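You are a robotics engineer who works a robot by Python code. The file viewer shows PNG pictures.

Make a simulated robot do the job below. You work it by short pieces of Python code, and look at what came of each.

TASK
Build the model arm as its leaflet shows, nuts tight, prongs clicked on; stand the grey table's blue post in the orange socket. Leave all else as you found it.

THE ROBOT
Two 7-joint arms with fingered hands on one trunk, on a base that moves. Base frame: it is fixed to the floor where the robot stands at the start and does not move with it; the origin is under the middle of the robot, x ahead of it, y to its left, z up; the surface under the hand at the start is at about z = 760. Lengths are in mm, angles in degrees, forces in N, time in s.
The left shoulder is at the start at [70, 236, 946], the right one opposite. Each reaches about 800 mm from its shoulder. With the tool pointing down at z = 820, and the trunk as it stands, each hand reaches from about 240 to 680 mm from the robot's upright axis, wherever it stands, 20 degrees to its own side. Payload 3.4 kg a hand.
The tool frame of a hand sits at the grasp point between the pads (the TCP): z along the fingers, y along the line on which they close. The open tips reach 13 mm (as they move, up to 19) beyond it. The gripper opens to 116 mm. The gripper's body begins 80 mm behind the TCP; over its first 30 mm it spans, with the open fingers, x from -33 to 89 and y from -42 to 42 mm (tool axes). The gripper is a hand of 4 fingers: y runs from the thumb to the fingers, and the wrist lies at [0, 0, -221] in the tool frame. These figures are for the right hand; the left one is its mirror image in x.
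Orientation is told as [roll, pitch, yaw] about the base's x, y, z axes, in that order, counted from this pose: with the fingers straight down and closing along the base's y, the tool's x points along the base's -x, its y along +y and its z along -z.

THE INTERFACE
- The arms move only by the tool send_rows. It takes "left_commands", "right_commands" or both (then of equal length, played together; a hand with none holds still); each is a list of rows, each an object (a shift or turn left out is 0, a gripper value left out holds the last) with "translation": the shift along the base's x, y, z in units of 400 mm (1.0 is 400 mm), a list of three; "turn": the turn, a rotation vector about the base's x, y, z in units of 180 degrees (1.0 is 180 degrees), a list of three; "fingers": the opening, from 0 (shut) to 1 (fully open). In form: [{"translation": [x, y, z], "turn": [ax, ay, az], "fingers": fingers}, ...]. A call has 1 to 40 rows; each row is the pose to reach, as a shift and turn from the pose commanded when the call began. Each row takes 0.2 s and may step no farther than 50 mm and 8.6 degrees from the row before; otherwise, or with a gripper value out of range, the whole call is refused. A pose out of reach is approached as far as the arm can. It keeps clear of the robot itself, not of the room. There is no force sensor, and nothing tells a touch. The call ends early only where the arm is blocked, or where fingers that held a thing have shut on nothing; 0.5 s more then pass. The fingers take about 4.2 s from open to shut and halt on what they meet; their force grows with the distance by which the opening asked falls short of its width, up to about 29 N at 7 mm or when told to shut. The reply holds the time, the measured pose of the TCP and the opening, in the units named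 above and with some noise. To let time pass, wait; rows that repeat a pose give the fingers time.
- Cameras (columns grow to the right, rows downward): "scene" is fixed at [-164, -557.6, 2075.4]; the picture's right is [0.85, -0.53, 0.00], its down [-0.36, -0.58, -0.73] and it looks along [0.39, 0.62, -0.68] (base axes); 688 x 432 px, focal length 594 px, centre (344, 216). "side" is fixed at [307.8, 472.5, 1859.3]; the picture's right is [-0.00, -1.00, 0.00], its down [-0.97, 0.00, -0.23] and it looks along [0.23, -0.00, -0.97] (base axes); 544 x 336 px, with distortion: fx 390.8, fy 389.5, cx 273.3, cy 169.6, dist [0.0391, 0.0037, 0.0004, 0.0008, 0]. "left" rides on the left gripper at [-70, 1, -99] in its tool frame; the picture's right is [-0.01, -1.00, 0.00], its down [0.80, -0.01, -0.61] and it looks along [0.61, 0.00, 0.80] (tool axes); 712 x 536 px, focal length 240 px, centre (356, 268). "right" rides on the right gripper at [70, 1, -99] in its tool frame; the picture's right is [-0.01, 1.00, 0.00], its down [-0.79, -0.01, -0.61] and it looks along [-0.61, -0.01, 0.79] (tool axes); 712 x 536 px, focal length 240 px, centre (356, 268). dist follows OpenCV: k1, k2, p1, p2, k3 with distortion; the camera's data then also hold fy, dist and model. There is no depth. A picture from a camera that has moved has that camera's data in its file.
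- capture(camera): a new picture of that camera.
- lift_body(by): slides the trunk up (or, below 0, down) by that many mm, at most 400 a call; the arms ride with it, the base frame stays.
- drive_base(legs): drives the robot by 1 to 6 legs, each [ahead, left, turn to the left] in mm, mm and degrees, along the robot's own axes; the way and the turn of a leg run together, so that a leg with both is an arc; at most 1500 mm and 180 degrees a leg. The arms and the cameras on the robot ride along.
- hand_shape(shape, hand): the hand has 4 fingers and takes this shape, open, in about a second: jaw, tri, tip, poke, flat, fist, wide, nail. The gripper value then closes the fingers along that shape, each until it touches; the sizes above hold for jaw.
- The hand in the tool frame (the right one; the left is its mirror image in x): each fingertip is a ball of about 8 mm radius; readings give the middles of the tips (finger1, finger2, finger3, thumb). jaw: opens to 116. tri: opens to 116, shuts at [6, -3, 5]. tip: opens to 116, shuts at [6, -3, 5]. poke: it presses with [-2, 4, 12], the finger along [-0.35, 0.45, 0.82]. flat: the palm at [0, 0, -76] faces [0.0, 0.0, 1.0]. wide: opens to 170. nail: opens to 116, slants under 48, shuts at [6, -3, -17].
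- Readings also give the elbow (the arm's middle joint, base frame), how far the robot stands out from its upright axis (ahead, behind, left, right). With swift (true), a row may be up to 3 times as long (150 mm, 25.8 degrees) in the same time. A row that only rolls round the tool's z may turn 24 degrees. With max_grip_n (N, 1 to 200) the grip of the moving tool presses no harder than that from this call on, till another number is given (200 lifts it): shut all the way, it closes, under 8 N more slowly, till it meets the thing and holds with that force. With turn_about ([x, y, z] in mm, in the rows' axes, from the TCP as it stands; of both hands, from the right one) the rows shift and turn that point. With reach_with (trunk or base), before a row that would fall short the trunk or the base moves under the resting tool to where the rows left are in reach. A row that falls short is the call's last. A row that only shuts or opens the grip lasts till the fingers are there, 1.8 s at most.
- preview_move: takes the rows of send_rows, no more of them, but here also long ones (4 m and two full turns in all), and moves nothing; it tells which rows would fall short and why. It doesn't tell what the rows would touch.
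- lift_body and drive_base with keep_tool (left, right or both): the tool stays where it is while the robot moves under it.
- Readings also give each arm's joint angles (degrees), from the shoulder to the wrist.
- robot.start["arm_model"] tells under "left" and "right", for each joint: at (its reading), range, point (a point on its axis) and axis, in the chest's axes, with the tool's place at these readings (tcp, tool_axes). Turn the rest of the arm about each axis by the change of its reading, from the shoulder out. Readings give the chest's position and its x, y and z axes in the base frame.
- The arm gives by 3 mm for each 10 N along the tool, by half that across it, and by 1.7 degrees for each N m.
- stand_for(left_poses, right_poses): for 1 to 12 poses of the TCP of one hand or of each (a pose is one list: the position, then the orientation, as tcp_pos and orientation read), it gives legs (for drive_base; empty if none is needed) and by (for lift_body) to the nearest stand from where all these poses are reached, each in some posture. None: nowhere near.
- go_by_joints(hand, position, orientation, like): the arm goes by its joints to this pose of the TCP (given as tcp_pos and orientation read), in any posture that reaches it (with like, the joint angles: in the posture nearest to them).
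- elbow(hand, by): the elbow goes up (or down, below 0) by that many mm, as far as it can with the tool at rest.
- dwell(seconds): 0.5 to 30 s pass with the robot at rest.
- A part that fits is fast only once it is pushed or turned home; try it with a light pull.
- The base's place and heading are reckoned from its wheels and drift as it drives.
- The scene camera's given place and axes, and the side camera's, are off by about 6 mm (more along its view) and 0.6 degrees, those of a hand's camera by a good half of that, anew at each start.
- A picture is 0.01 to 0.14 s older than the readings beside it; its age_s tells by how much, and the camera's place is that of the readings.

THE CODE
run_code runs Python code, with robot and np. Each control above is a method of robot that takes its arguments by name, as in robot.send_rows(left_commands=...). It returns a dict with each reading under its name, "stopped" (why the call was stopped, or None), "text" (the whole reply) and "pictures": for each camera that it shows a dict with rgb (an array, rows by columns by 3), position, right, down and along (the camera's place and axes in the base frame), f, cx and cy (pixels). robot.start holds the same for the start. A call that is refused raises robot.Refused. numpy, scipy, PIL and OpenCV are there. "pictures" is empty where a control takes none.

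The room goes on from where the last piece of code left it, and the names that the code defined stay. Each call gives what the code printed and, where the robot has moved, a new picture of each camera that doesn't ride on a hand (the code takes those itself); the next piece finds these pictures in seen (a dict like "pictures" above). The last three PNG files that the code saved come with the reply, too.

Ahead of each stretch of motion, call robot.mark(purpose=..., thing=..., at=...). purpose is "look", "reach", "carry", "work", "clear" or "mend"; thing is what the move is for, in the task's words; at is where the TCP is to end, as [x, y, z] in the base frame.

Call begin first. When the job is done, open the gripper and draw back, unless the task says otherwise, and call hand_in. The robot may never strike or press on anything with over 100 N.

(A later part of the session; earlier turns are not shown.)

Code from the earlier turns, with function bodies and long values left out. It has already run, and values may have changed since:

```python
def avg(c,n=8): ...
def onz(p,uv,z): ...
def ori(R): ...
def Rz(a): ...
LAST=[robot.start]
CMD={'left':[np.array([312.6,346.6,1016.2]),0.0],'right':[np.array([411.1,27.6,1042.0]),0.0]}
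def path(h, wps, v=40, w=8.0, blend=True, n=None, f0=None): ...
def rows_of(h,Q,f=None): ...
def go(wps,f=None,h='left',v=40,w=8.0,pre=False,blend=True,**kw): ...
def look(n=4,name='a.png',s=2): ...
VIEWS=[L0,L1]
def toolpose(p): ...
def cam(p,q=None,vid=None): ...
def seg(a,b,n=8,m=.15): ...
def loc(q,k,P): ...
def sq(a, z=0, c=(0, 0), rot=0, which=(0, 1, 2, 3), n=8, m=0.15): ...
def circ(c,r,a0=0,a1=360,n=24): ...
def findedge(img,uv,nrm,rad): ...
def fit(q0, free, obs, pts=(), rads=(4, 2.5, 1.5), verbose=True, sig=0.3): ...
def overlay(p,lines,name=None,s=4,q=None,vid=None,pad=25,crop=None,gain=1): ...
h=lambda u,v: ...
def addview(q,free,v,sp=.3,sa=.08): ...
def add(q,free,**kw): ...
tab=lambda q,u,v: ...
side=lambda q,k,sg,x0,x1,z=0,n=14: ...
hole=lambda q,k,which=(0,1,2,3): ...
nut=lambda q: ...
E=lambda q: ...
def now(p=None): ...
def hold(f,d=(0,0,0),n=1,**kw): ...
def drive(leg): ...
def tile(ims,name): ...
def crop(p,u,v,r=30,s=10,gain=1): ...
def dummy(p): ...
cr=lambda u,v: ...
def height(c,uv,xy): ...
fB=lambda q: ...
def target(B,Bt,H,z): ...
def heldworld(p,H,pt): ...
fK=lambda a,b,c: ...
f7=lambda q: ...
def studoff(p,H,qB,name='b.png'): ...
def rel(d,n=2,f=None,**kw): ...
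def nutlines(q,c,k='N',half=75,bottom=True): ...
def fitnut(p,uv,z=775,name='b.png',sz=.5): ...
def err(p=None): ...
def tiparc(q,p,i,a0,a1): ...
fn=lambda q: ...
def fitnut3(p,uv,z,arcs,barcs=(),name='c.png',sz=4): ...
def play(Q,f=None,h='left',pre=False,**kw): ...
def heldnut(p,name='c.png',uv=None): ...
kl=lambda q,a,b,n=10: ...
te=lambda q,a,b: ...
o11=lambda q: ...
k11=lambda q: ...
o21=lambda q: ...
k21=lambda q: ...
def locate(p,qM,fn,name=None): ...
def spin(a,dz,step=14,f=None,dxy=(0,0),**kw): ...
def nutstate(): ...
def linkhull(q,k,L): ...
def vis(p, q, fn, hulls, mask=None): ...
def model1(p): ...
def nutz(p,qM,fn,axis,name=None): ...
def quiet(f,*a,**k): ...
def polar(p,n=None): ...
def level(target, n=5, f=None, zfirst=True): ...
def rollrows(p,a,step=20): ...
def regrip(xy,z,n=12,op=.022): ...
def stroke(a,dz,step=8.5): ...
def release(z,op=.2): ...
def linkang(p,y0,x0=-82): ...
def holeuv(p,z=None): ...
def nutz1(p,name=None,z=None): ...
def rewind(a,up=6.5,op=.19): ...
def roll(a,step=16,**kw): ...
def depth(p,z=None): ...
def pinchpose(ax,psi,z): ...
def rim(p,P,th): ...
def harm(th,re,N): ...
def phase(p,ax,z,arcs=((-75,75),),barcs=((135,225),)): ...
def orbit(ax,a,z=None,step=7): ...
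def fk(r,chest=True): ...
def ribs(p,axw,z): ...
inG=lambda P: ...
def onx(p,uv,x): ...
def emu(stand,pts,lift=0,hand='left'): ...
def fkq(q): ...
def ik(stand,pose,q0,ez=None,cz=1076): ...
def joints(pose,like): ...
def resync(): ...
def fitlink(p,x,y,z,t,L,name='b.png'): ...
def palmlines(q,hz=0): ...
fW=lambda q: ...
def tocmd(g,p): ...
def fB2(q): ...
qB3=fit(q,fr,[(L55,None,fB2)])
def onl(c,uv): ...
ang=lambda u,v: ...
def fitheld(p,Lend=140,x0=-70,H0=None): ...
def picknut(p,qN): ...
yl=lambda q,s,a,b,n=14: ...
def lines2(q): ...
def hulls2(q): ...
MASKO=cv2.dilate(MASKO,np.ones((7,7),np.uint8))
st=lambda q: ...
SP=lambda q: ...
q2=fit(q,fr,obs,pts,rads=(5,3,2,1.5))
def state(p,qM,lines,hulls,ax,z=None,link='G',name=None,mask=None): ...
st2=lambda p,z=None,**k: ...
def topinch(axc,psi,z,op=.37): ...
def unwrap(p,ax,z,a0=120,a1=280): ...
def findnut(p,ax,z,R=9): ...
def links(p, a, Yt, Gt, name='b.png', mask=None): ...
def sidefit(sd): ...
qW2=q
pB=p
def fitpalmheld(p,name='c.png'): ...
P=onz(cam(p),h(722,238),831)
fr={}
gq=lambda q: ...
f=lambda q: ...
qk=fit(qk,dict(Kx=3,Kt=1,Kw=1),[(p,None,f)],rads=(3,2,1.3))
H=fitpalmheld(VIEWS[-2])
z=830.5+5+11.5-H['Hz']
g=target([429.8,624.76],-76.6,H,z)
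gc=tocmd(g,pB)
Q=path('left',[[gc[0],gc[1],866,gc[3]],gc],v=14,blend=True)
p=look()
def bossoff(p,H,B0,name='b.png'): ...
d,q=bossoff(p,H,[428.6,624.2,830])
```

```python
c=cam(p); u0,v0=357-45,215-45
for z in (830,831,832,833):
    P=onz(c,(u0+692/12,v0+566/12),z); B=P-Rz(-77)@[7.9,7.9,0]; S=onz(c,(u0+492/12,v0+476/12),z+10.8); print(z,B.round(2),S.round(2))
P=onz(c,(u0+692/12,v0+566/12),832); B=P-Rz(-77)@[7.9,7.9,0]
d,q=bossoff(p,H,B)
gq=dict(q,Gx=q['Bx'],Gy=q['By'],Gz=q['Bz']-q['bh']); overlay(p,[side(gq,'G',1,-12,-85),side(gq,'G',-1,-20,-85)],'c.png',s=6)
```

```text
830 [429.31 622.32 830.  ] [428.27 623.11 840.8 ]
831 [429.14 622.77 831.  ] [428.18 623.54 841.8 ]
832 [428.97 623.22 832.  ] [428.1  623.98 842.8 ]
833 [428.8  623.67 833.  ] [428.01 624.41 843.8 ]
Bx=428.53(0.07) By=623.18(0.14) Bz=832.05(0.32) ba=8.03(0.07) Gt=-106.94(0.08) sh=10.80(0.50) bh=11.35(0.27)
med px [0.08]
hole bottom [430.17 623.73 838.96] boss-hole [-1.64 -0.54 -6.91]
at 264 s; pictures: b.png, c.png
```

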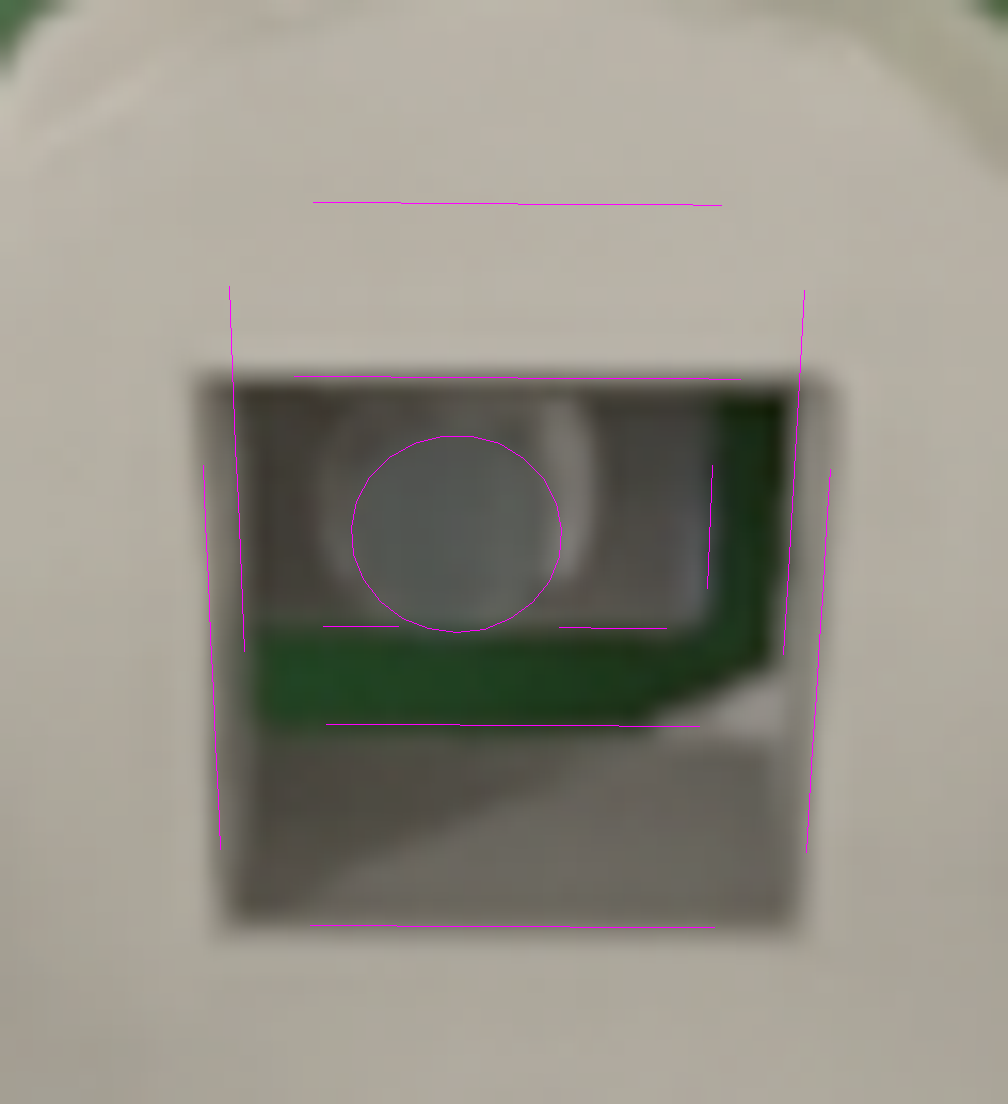

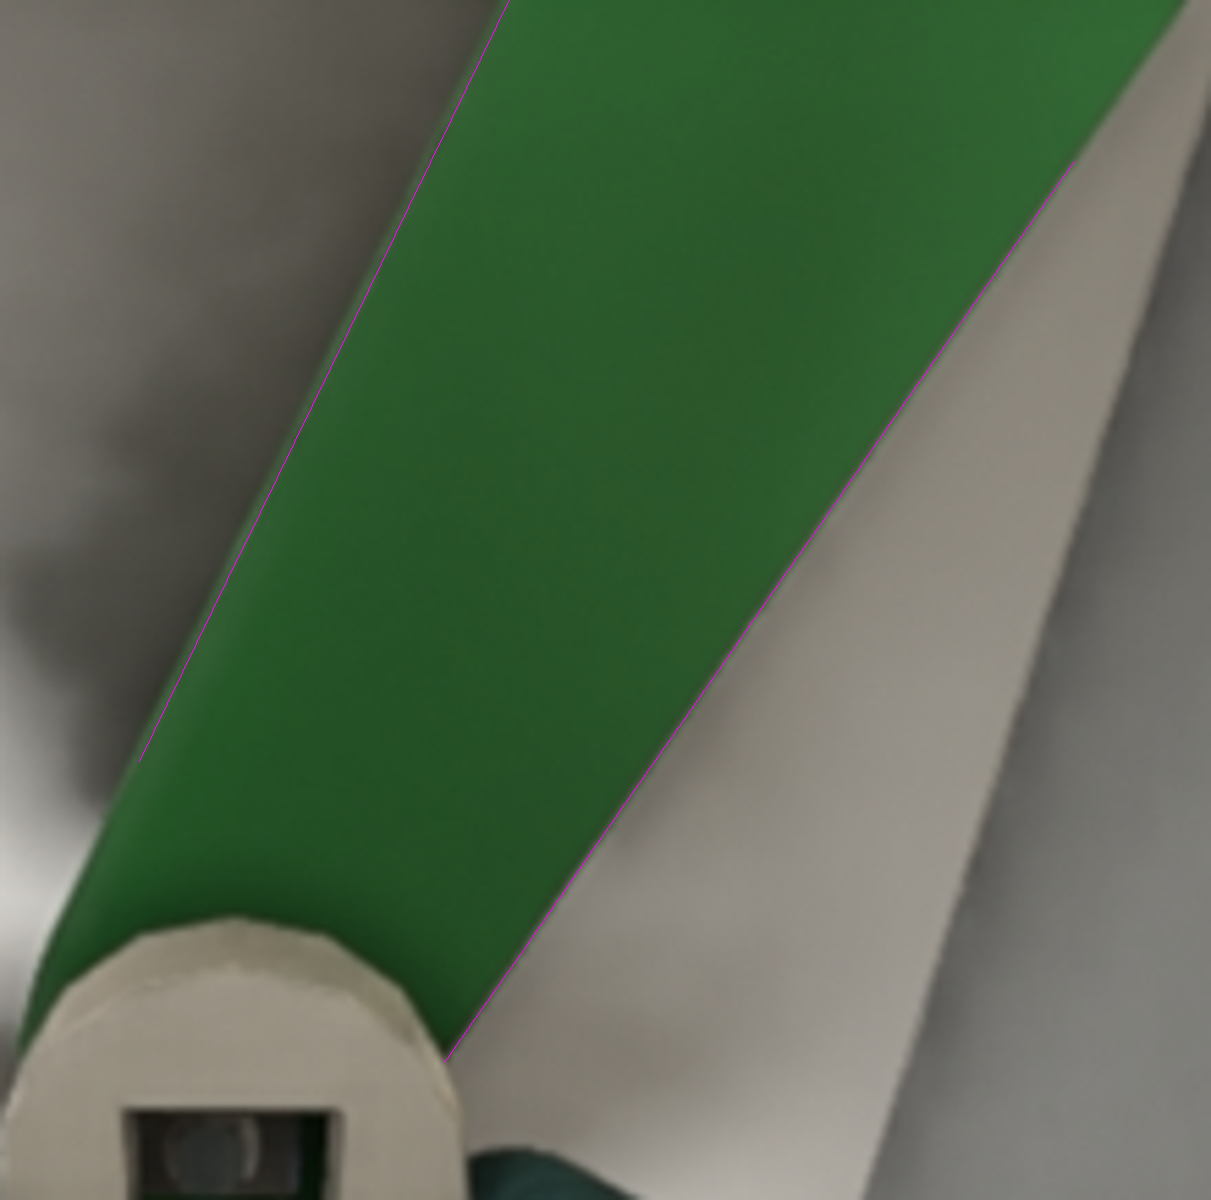

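```python
rel([-1.7,-.4,-4.2,.2],2); e=err(); p=look(name=None)
d,q=bossoff(p,H,[q['Bx'],q['By'],q['Bz']-.5])
```

```text
t 264.5 stop None | tcp [434.7, 600.8, 840.5] ori [-0.2, -0.2, 102.8] w 52.8 | q [44.4, 132.8, -72.7, 117.3, -70.5, 61.1, -0.5] elb [176.1, 509.0, 1197.9] chest z 1077.5
actual [435.13 601.07 840.86] [ -0.07  -0.3  102.88] actual-cmd [ 0.9   0.82 -0.3  -0.23]
Bx=428.76(0.07) By=623.49(0.14) Bz=830.72(0.30) ba=7.93(0.07) Gt=-106.89(0.08) sh=10.80(0.50) bh=11.19(0.26)
med px [0.09]
hole bottom [429.22 625.32 832.55] boss-hole [-0.46 -1.83 -1.83]
at 264 s; pictures: scene, side, b.png
```

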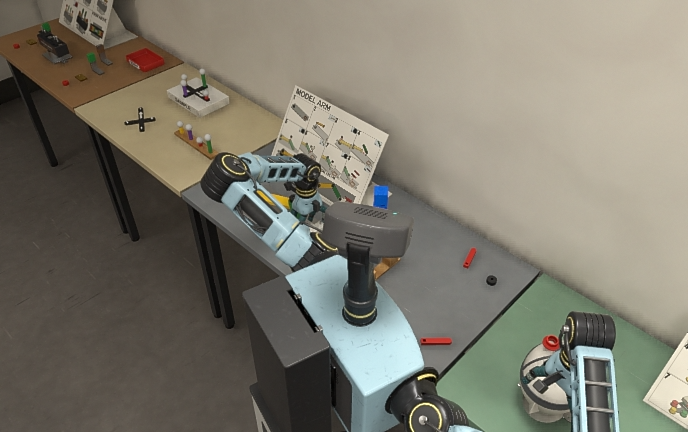

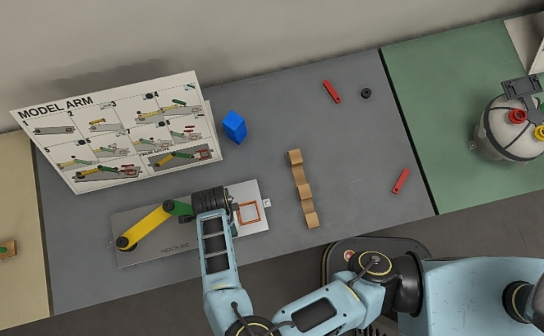

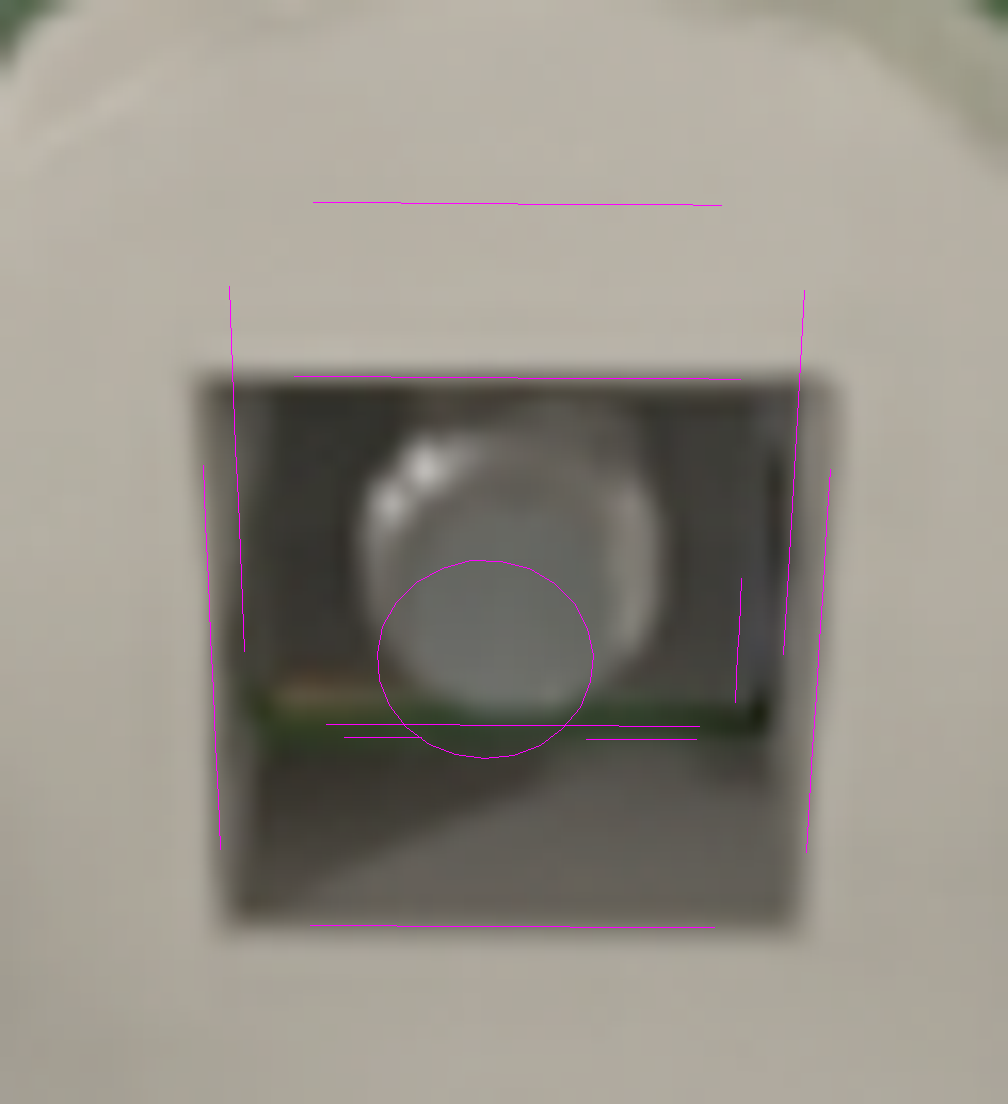

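```python
rel([0,-.4,-5.5],3); e=err(); pa=look(name=None); Ha=fitpalmheld(pa,None)
ims=[crop(pa,357,218,30,10,1.5)]
if e[2]<1.0 and Ha['Hz']<H['Hz']+1:
    rel([0,0,-8.3],3); e=err(); p=look(); Hb=fitpalmheld(p,None); ims.append(crop(p,357,218,30,10,1.5))
tile(ims,'b.png')
```

```text
t 265.4 stop None | tcp [433.2, 602.7, 835.8] ori [0.0, -0.2, 102.8] w 52.7 | q [44.3, 132.5, -73.4, 117.3, -70.9, 60.3, -0.5] elb [178.9, 512.0, 1199.6] chest z 1077.5
actual [433.62 601.51 836.67] [ -0.06  -0.29 102.89] actual-cmd [-0.6   1.66  1.   -0.23]
Hx=-24.44(0.09) Hy=-0.60(0.04) Hz=3.20(0.17) Ht=0.34(0.08) Hp=1.12(0.14) Hr=0.28(0.12)
med px [0.25]
at 265 s; pictures: scene, side, b.png
```

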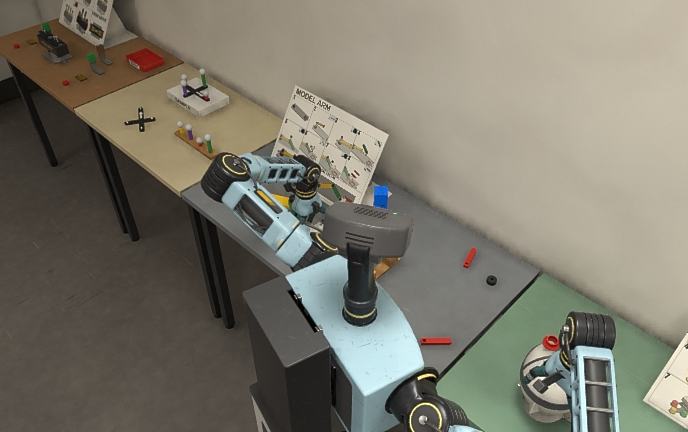

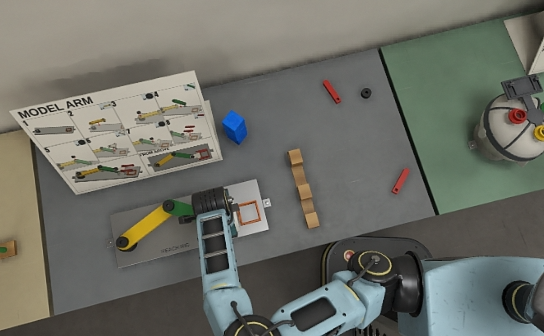

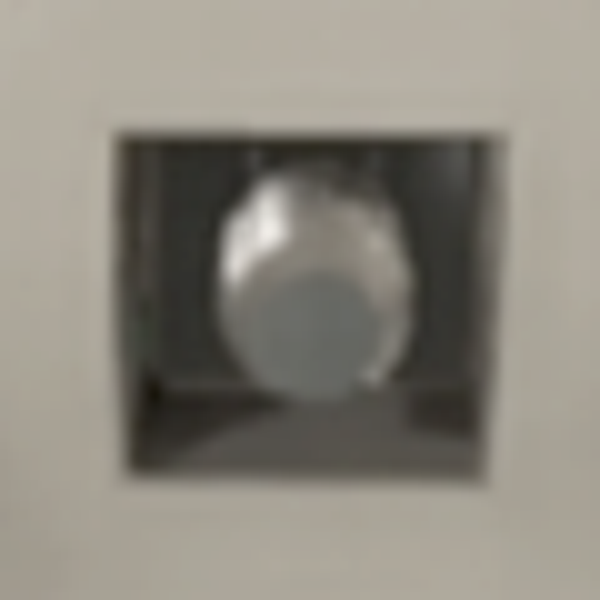

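```python
rel([0,.3,-8.8],3); e=err(); p=look(); Hb=fitpalmheld(p,None); tile([crop(p,357,218,30,14,1.3)],'b.png'); print(heldworld(p,Hb,[0,0,0]),heldworld(p,Hb,[44,0,0]))
```

```text
t 266.3 stop None | tcp [433.8, 601.7, 829.8] ori [-0.2, -0.3, 102.9] w 52.3 | q [43.9, 131.6, -74.2, 116.8, -71.4, 59.2, -0.3] elb [179.2, 514.0, 1197.2] chest z 1076.3
actual [434.35 601.72 830.19] [ -0.25  -0.26 102.9 ] actual-cmd [ 0.12  1.57  3.33 -0.22]
Hx=-24.60(0.09) Hy=-0.56(0.04) Hz=3.47(0.17) Ht=0.44(0.08) Hp=0.54(0.14) Hr=0.14(0.11)
med px [0.24]
[428.84428692 625.57018412 834.16787066] [438.99320503 582.76104561 833.55376876]
at 266 s; pictures: scene, side, a.png, b.png
```

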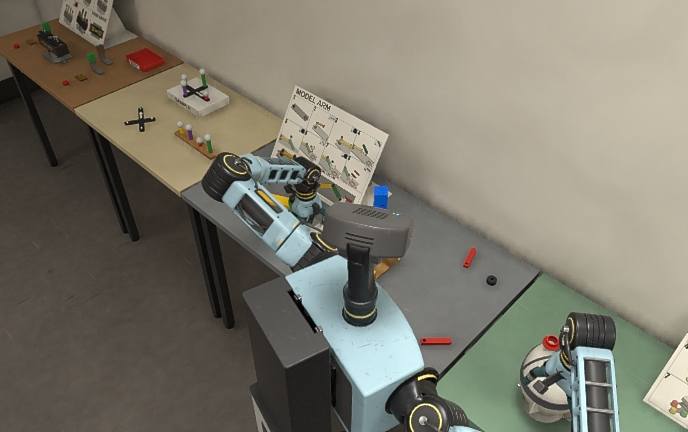

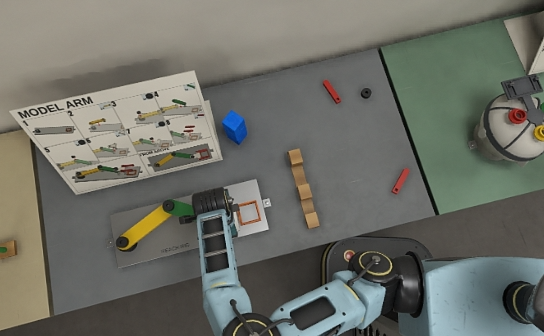

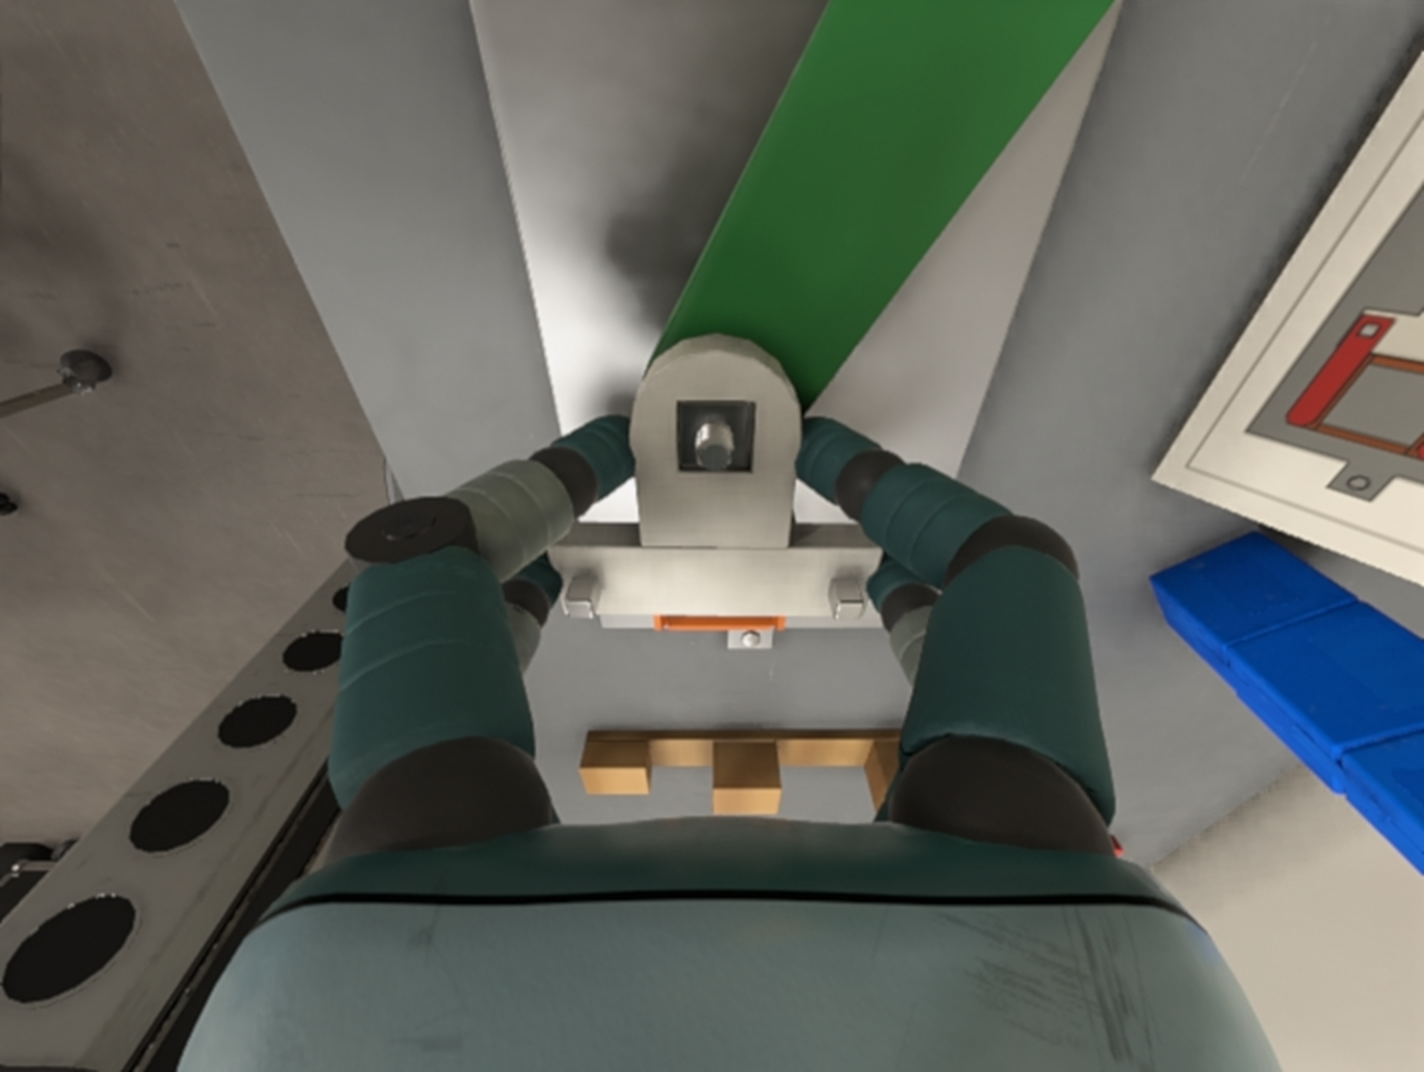

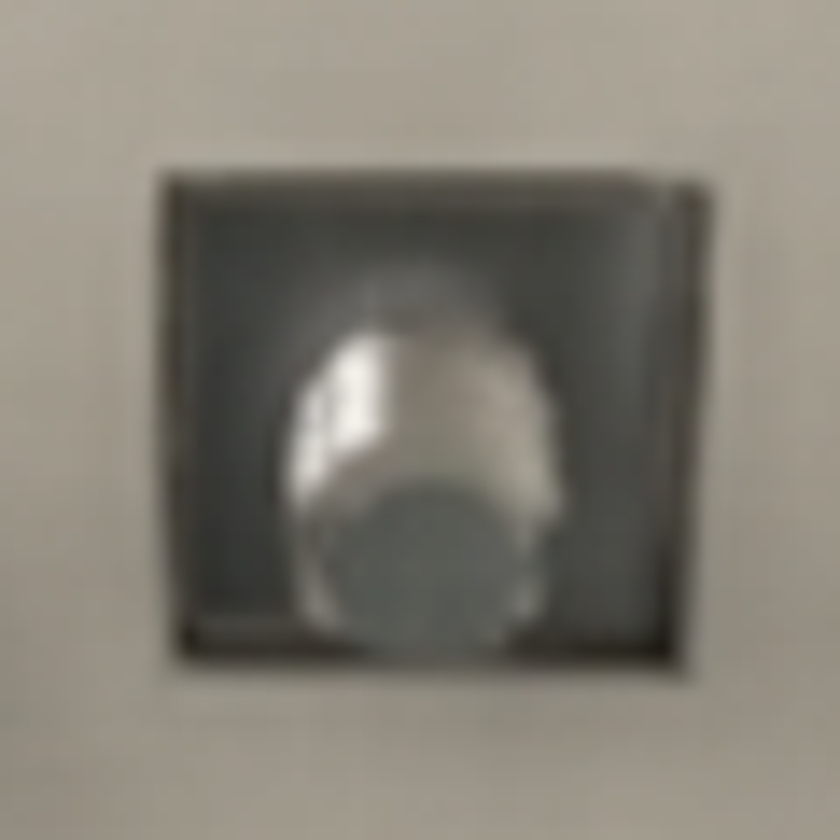

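```python
robot.mark(purpose="clear",thing="white palm",at=[434,601,830])
c=np.r_[CMD['left'][0],CMD['left'][1]]+[0,.8,2,0]
play([c,c],f=[.3,.86]); print(LAST[-1]['left_fingertips']); e=err(); pP=look()
N3=np.array([811,186.])
for y in (200,230,255):
    Q=path('left',[[c[0],c[1],900,c[3]],[640,420,915,(c[3]+y)/2],[N3[0],N3[1],860,y],[N3[0],N3[1],800,y]])
    print(y,len(Q),robot.preview_move(left_commands=rows_of('left',np.r_[Q,[[N3[0],N3[1],773,y]]],None))['text'])
```

```text
t 268.1 stop None | tcp [435.6, 602.9, 828.9] ori [0.0, -0.2, 102.9] w 100.7 | q [43.8, 131.5, -74.1, 116.8, -71.5, 59.2, -0.2] elb [181.7, 515.2, 1198.5] chest z 1077.1
[[-18.8, 57.2, 4.4], [18.4, 58.5, 5.2], [19.2, -59.6, 4.1], [-19.2, -58.0, 4.0]]
actual [436.08 602.03 829.05] [ -0.08  -0.32 102.79] actual-cmd [ 1.85  1.08  0.18 -0.33]
200 19 every row is in reach
left fingertips at the last pose, as now bent (base frame): [[814.0, 127.0, 767.0], [850.0, 139.0, 767.0], [810.0, 250.0, 767.0], [774.0, 236.0, 768.0]]
230 20 every row is in reach
left fingertips at the last pose, as now bent (base frame): [[844.0, 136.0, 767.0], [869.0, 164.0, 767.0], [779.0, 240.0, 767.0], [755.0, 210.0, 768.0]]
255 23 left hand would fall short: row 18, 19, 20, 21, 22, 23, 24 (row 18: joint 2, 7 at its end (1 is at the shoulder); short by 6.0 mm and 2.0 degrees; another posture of the arm reaches the last pose; with reach_with the robot looks for a place from which the rows are in reach)
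left fingertips at the last pose, as now bent (base frame): [[863.0, 154.0, 767.0], [874.0, 191.0, 767.0], [760.0, 221.0, 767.0], [751.0, 184.0, 768.0]]
at 268 s; pictures: scene, side, a.png
```

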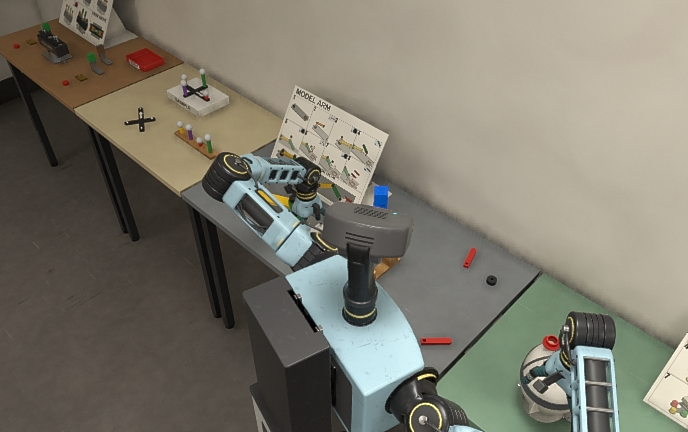

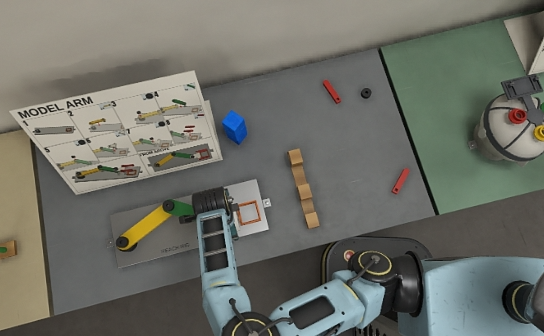

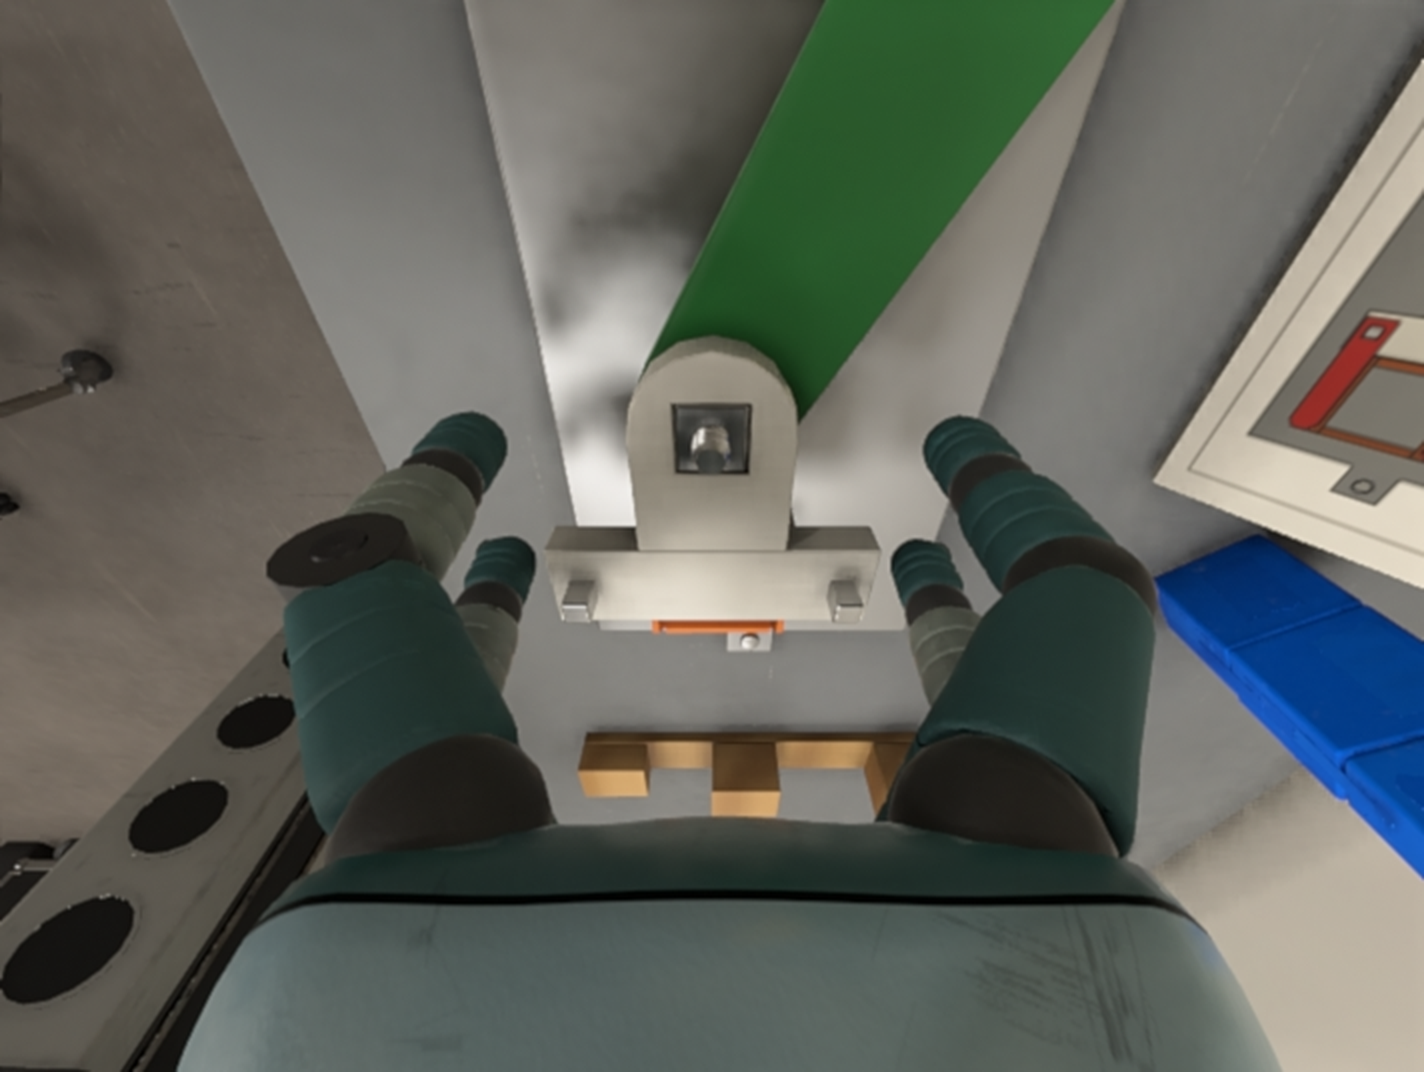

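```python
def g3(q): return dict(q,Gx=q['Bx'],Gy=q['By'],Gz=q['Wz']-12)
def pegl(q,s,z=None,which=(0,1,2,3)): return [loc(q,'W',l) for l in sq(q['pa'],z=q['ph'] if z is None else z,c=(q['px'],s*q['py']),which=which,n=5,m=.25)]
def lines3(q):
    L=[(kl(q,[0,-5],[0,-400],60),(0,1,2)),(kl(q,[-q['Kw'],-60],[-q['Kw'],-400],50),(0,1,2)),(side(g3(q),'G',1,-5,-120,n=24),(1,2)),(side(g3(q),'G',-1,-5,-120,n=24),(1,2))]
    L+=[(loc(q,'W',seg([q['c1'],-28,0],[q['c1'],28,0],14,0)),())]
    for s in (1,-1): L+=[(loc(q,'W',l),()) for l in (seg([3,s*q['b'],0],[28,s*q['b'],0]),seg([q['c0'],s*21,0],[q['c0'],s*44,0]),seg([32,s*q['cw'],0],[56,s*q['cw'],0]))]
    return L
def hulls3(q):
    return [linkhull(g3(q),'G',-130),linkhull(q,'W',15),loc(q,'W',[[x,y,z] for x in (29,59) for y in (-46,46) for z in (0,-13)])]
q=dict(a=8.34,b=19.07,Kz=767.6,Ky=929.68,Kw=151.1); fr={}
add(q,fr,Wx=(429.5,3),Wy=(625,3),Wz=(832.5,1.5),Wt=(-76.7,1),Bx=(429.5,3),By=(625,3),Gt=(-106.9,1),Kx=(452.5,3),Kt=(13.55,.5),c0=(31,.3),c1=(57,.3),cw=(44,.3),Kz=(767.6,1))
P=onz(cam(pP),h(712,440),832.5); q.update(Wx=P[0],Wy=P[1],Bx=P[0],By=P[1]); fr['Bx']=fr['By']=.7
fn=vis(pP,q,lines3,hulls3(q),MASKO); f=lambda q:fn(q)+[loc(q,'W',l) for l in sq(q['a'],which=(1,2,3))]
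q3=fit(q,fr,[(pP,None,f)],rads=(3.5,2.5,1.5)); overlay(pP,f(q3),'b.png')
c=np.r_[CMD['left'][0],CMD['left'][1]]; y=215
Q=path('left',[[c[0],c[1],900,c[3]],[640,420,915,(c[3]+y)/2],[N3[0],N3[1],860,y],[N3[0],N3[1],800,y]])
robot.mark(purpose="reach",thing="nut 3",at=[811,186,773])
play(Q,f=[.86]*2+[.16]*(len(Q)-2),pre=True); e=err(); p=look()
```

```text
Wx=429.70(0.04) Wy=625.10(0.07) Wz=833.89(0.14) Wt=-76.39(0.30) Bx=429.40(0.22) By=624.62(0.67) Gt=-106.93(0.08) Kx=453.59(0.43) Kt=13.61(0.09) c0=31.00(0.30) c1=56.97(0.13) cw=44.00(0.30) Kz=767.59(0.10)
med px [0.18]
t 274.0 stop None | tcp [812.0, 186.9, 800.0] ori [-0.2, 0.0, -144.9] w 18.3 | q [79.5, 18.7, -79.7, 51.9, -102.2, 89.4, 159.9] elb [546.5, 335.8, 1033.5] chest z 1076.2
actual [812.66 186.13 800.39] [ -0.34  -0.02 215.08] actual-cmd [1.66 0.13 0.39 0.08]
at 274 s; pictures: scene, side, b.png, a.png
```

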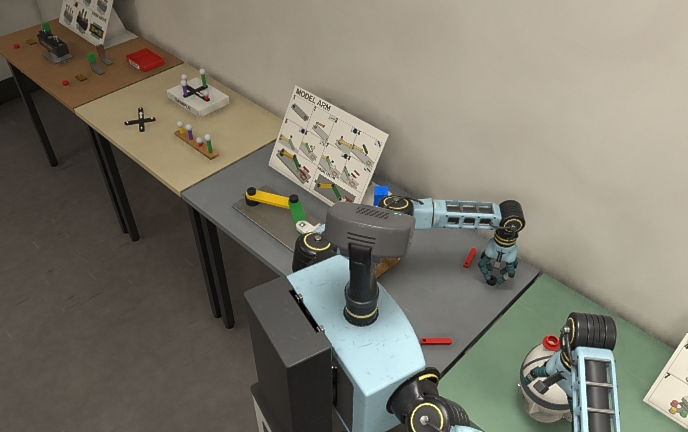

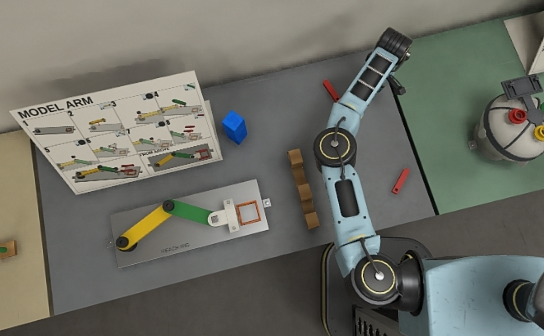

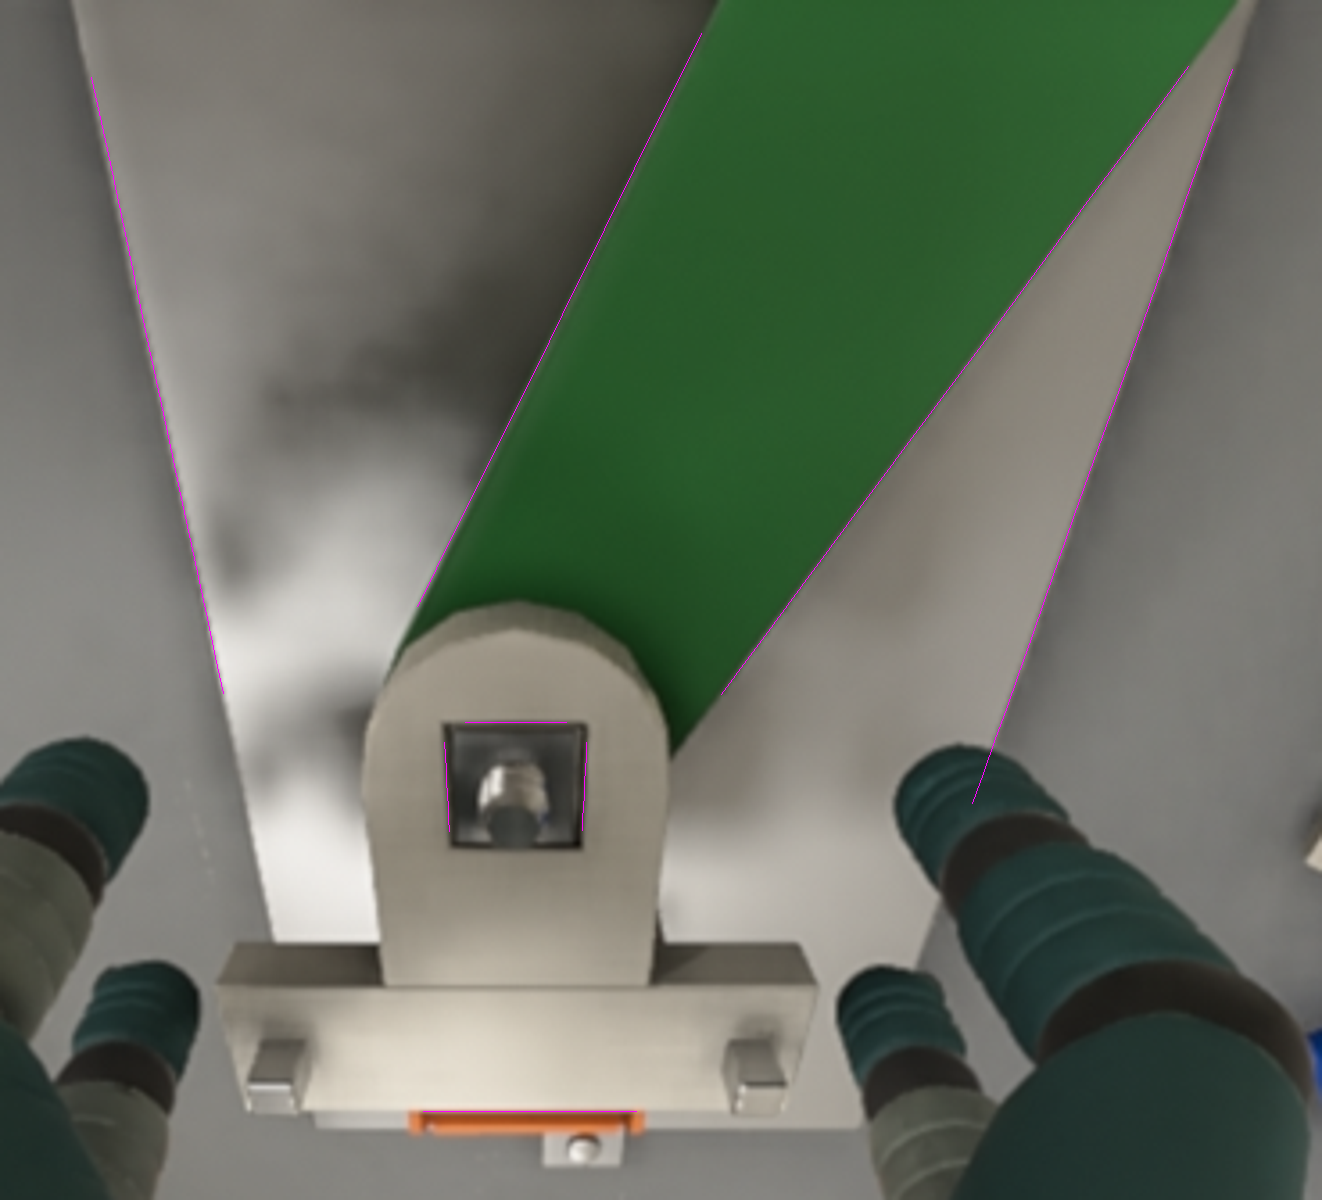

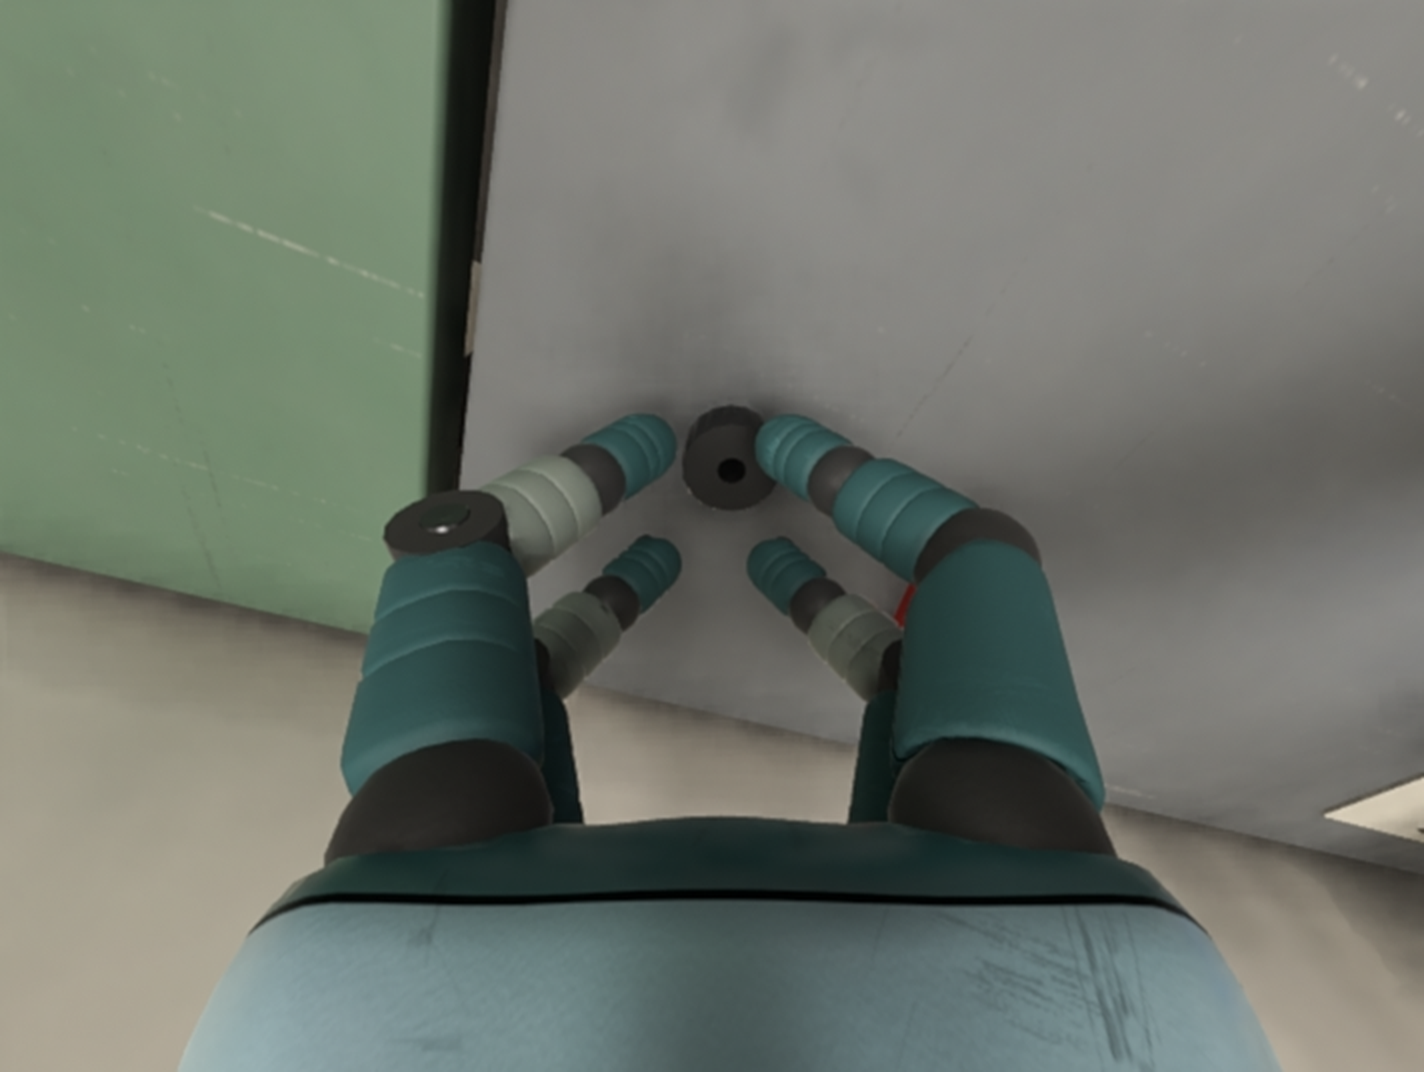

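```python
pN=p; qN=fitnut(p,h(731,469),z=774.3,name='b.png'); sd3=avg('side',10); tile([crop(sd3,230,213,45,10,1.)],'a.png')
```

```text
Nx=810.93(0.22) Ny=189.72(0.19) Nz=774.32(0.48) Nr=14.53(0.08) nr=4.17(0.05) nh=14.55(0.36)
med px [0.07]
at 274 s; pictures: b.png, a.png
```

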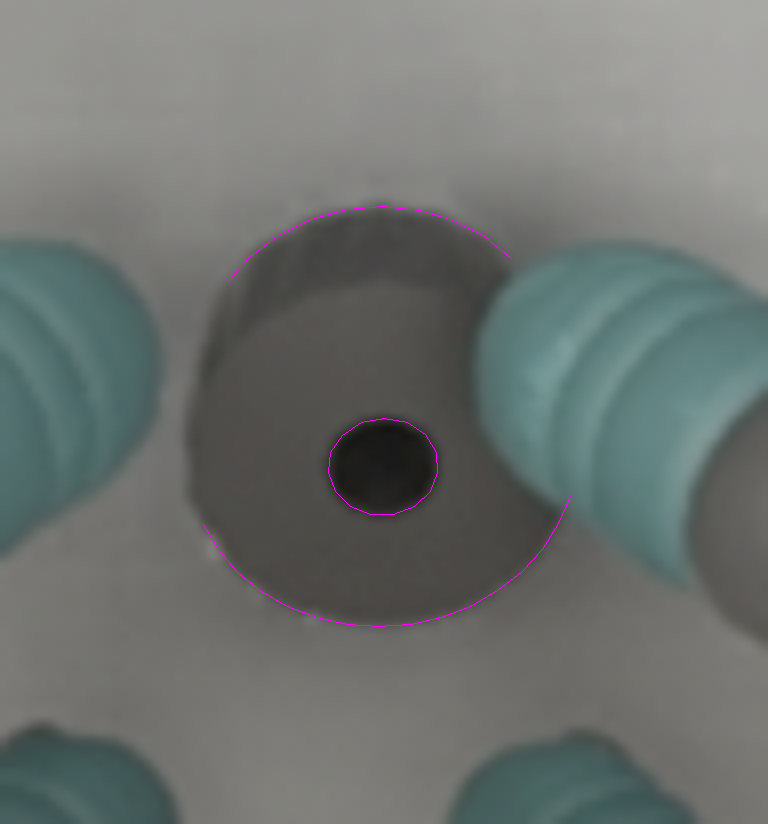

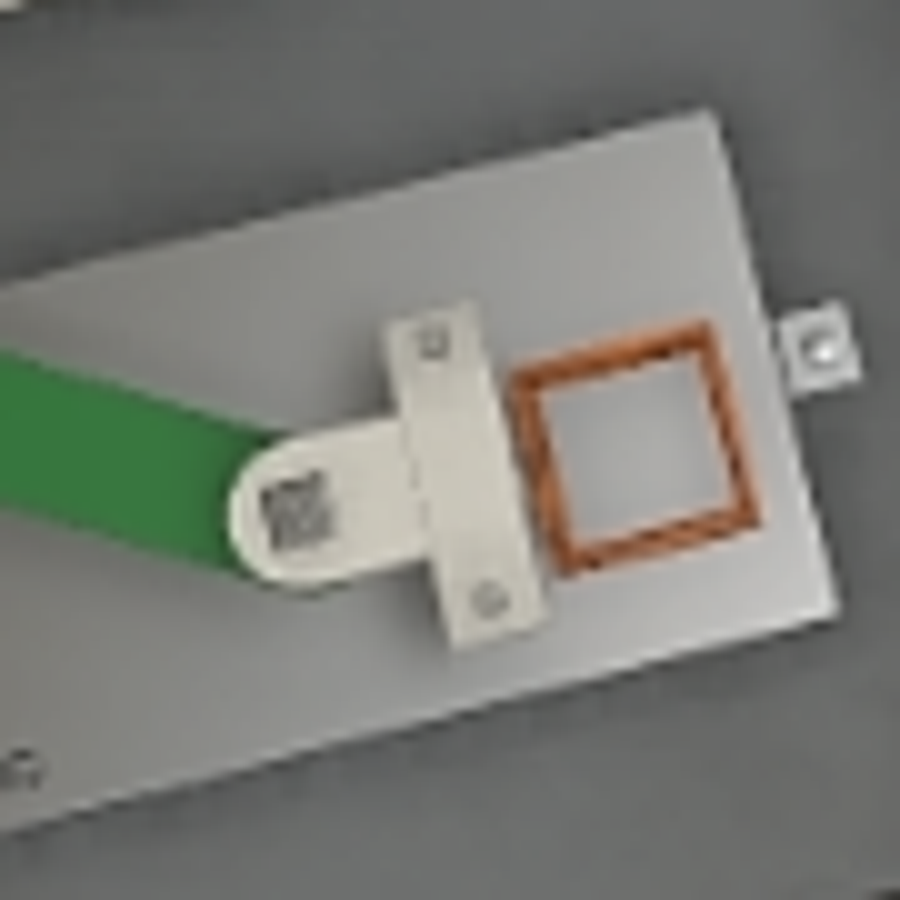

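```python
hn=picknut(pN,qN)
```

```text
t 275.2 stop None | tcp [809.1, 191.2, 773.8] ori [-0.2, 0.0, -144.9] w 18.3 | q [77.2, 19.2, -80.4, 51.7, -102.9, 86.8, 159.3] elb [543.2, 338.6, 1022.4] chest z 1076.2
actual [809.44 191.48 773.78] [ -0.39   0.05 215.05] actual-cmd [ 0.84  1.12 -1.03  0.05]
Nx=808.49(0.32) Ny=189.82(0.24) Nz=774.28(0.55) Nr=14.54(0.10) nr=4.12(0.05) nh=13.65(0.29)
med px [0.1]
corr [-1.30017838 -1.93974699 -0.78150372]
t 276.2 stop None | tcp [808.3, 190.5, 773.0] ori [-0.2, 0.0, -144.9] w 12.4 | q [77.0, 19.6, -80.5, 52.6, -103.0, 86.7, 160.0] elb [543.9, 339.1, 1021.3] chest z 1076.2
actual [808.55 191.11 773.21] [ -0.5    0.01 215.09] actual-cmd [ 1.24  2.69 -0.81  0.09]
[[-19.4, 9.2, 1.7], [19.6, 9.4, 2.1], [18.7, -10.8, 2.0], [-18.8, -9.8, 2.6]]
Nx=0.09(0.32) Ny=0.68(0.05) Nz=1.91(0.43) Nr=14.50(0.03) nr=4.16(0.03) Np=0.70(0.52) Nq=-0.12(0.82)
med px [0.11]
at 276 s; pictures: scene, side, b.png, a.png, c.png
```

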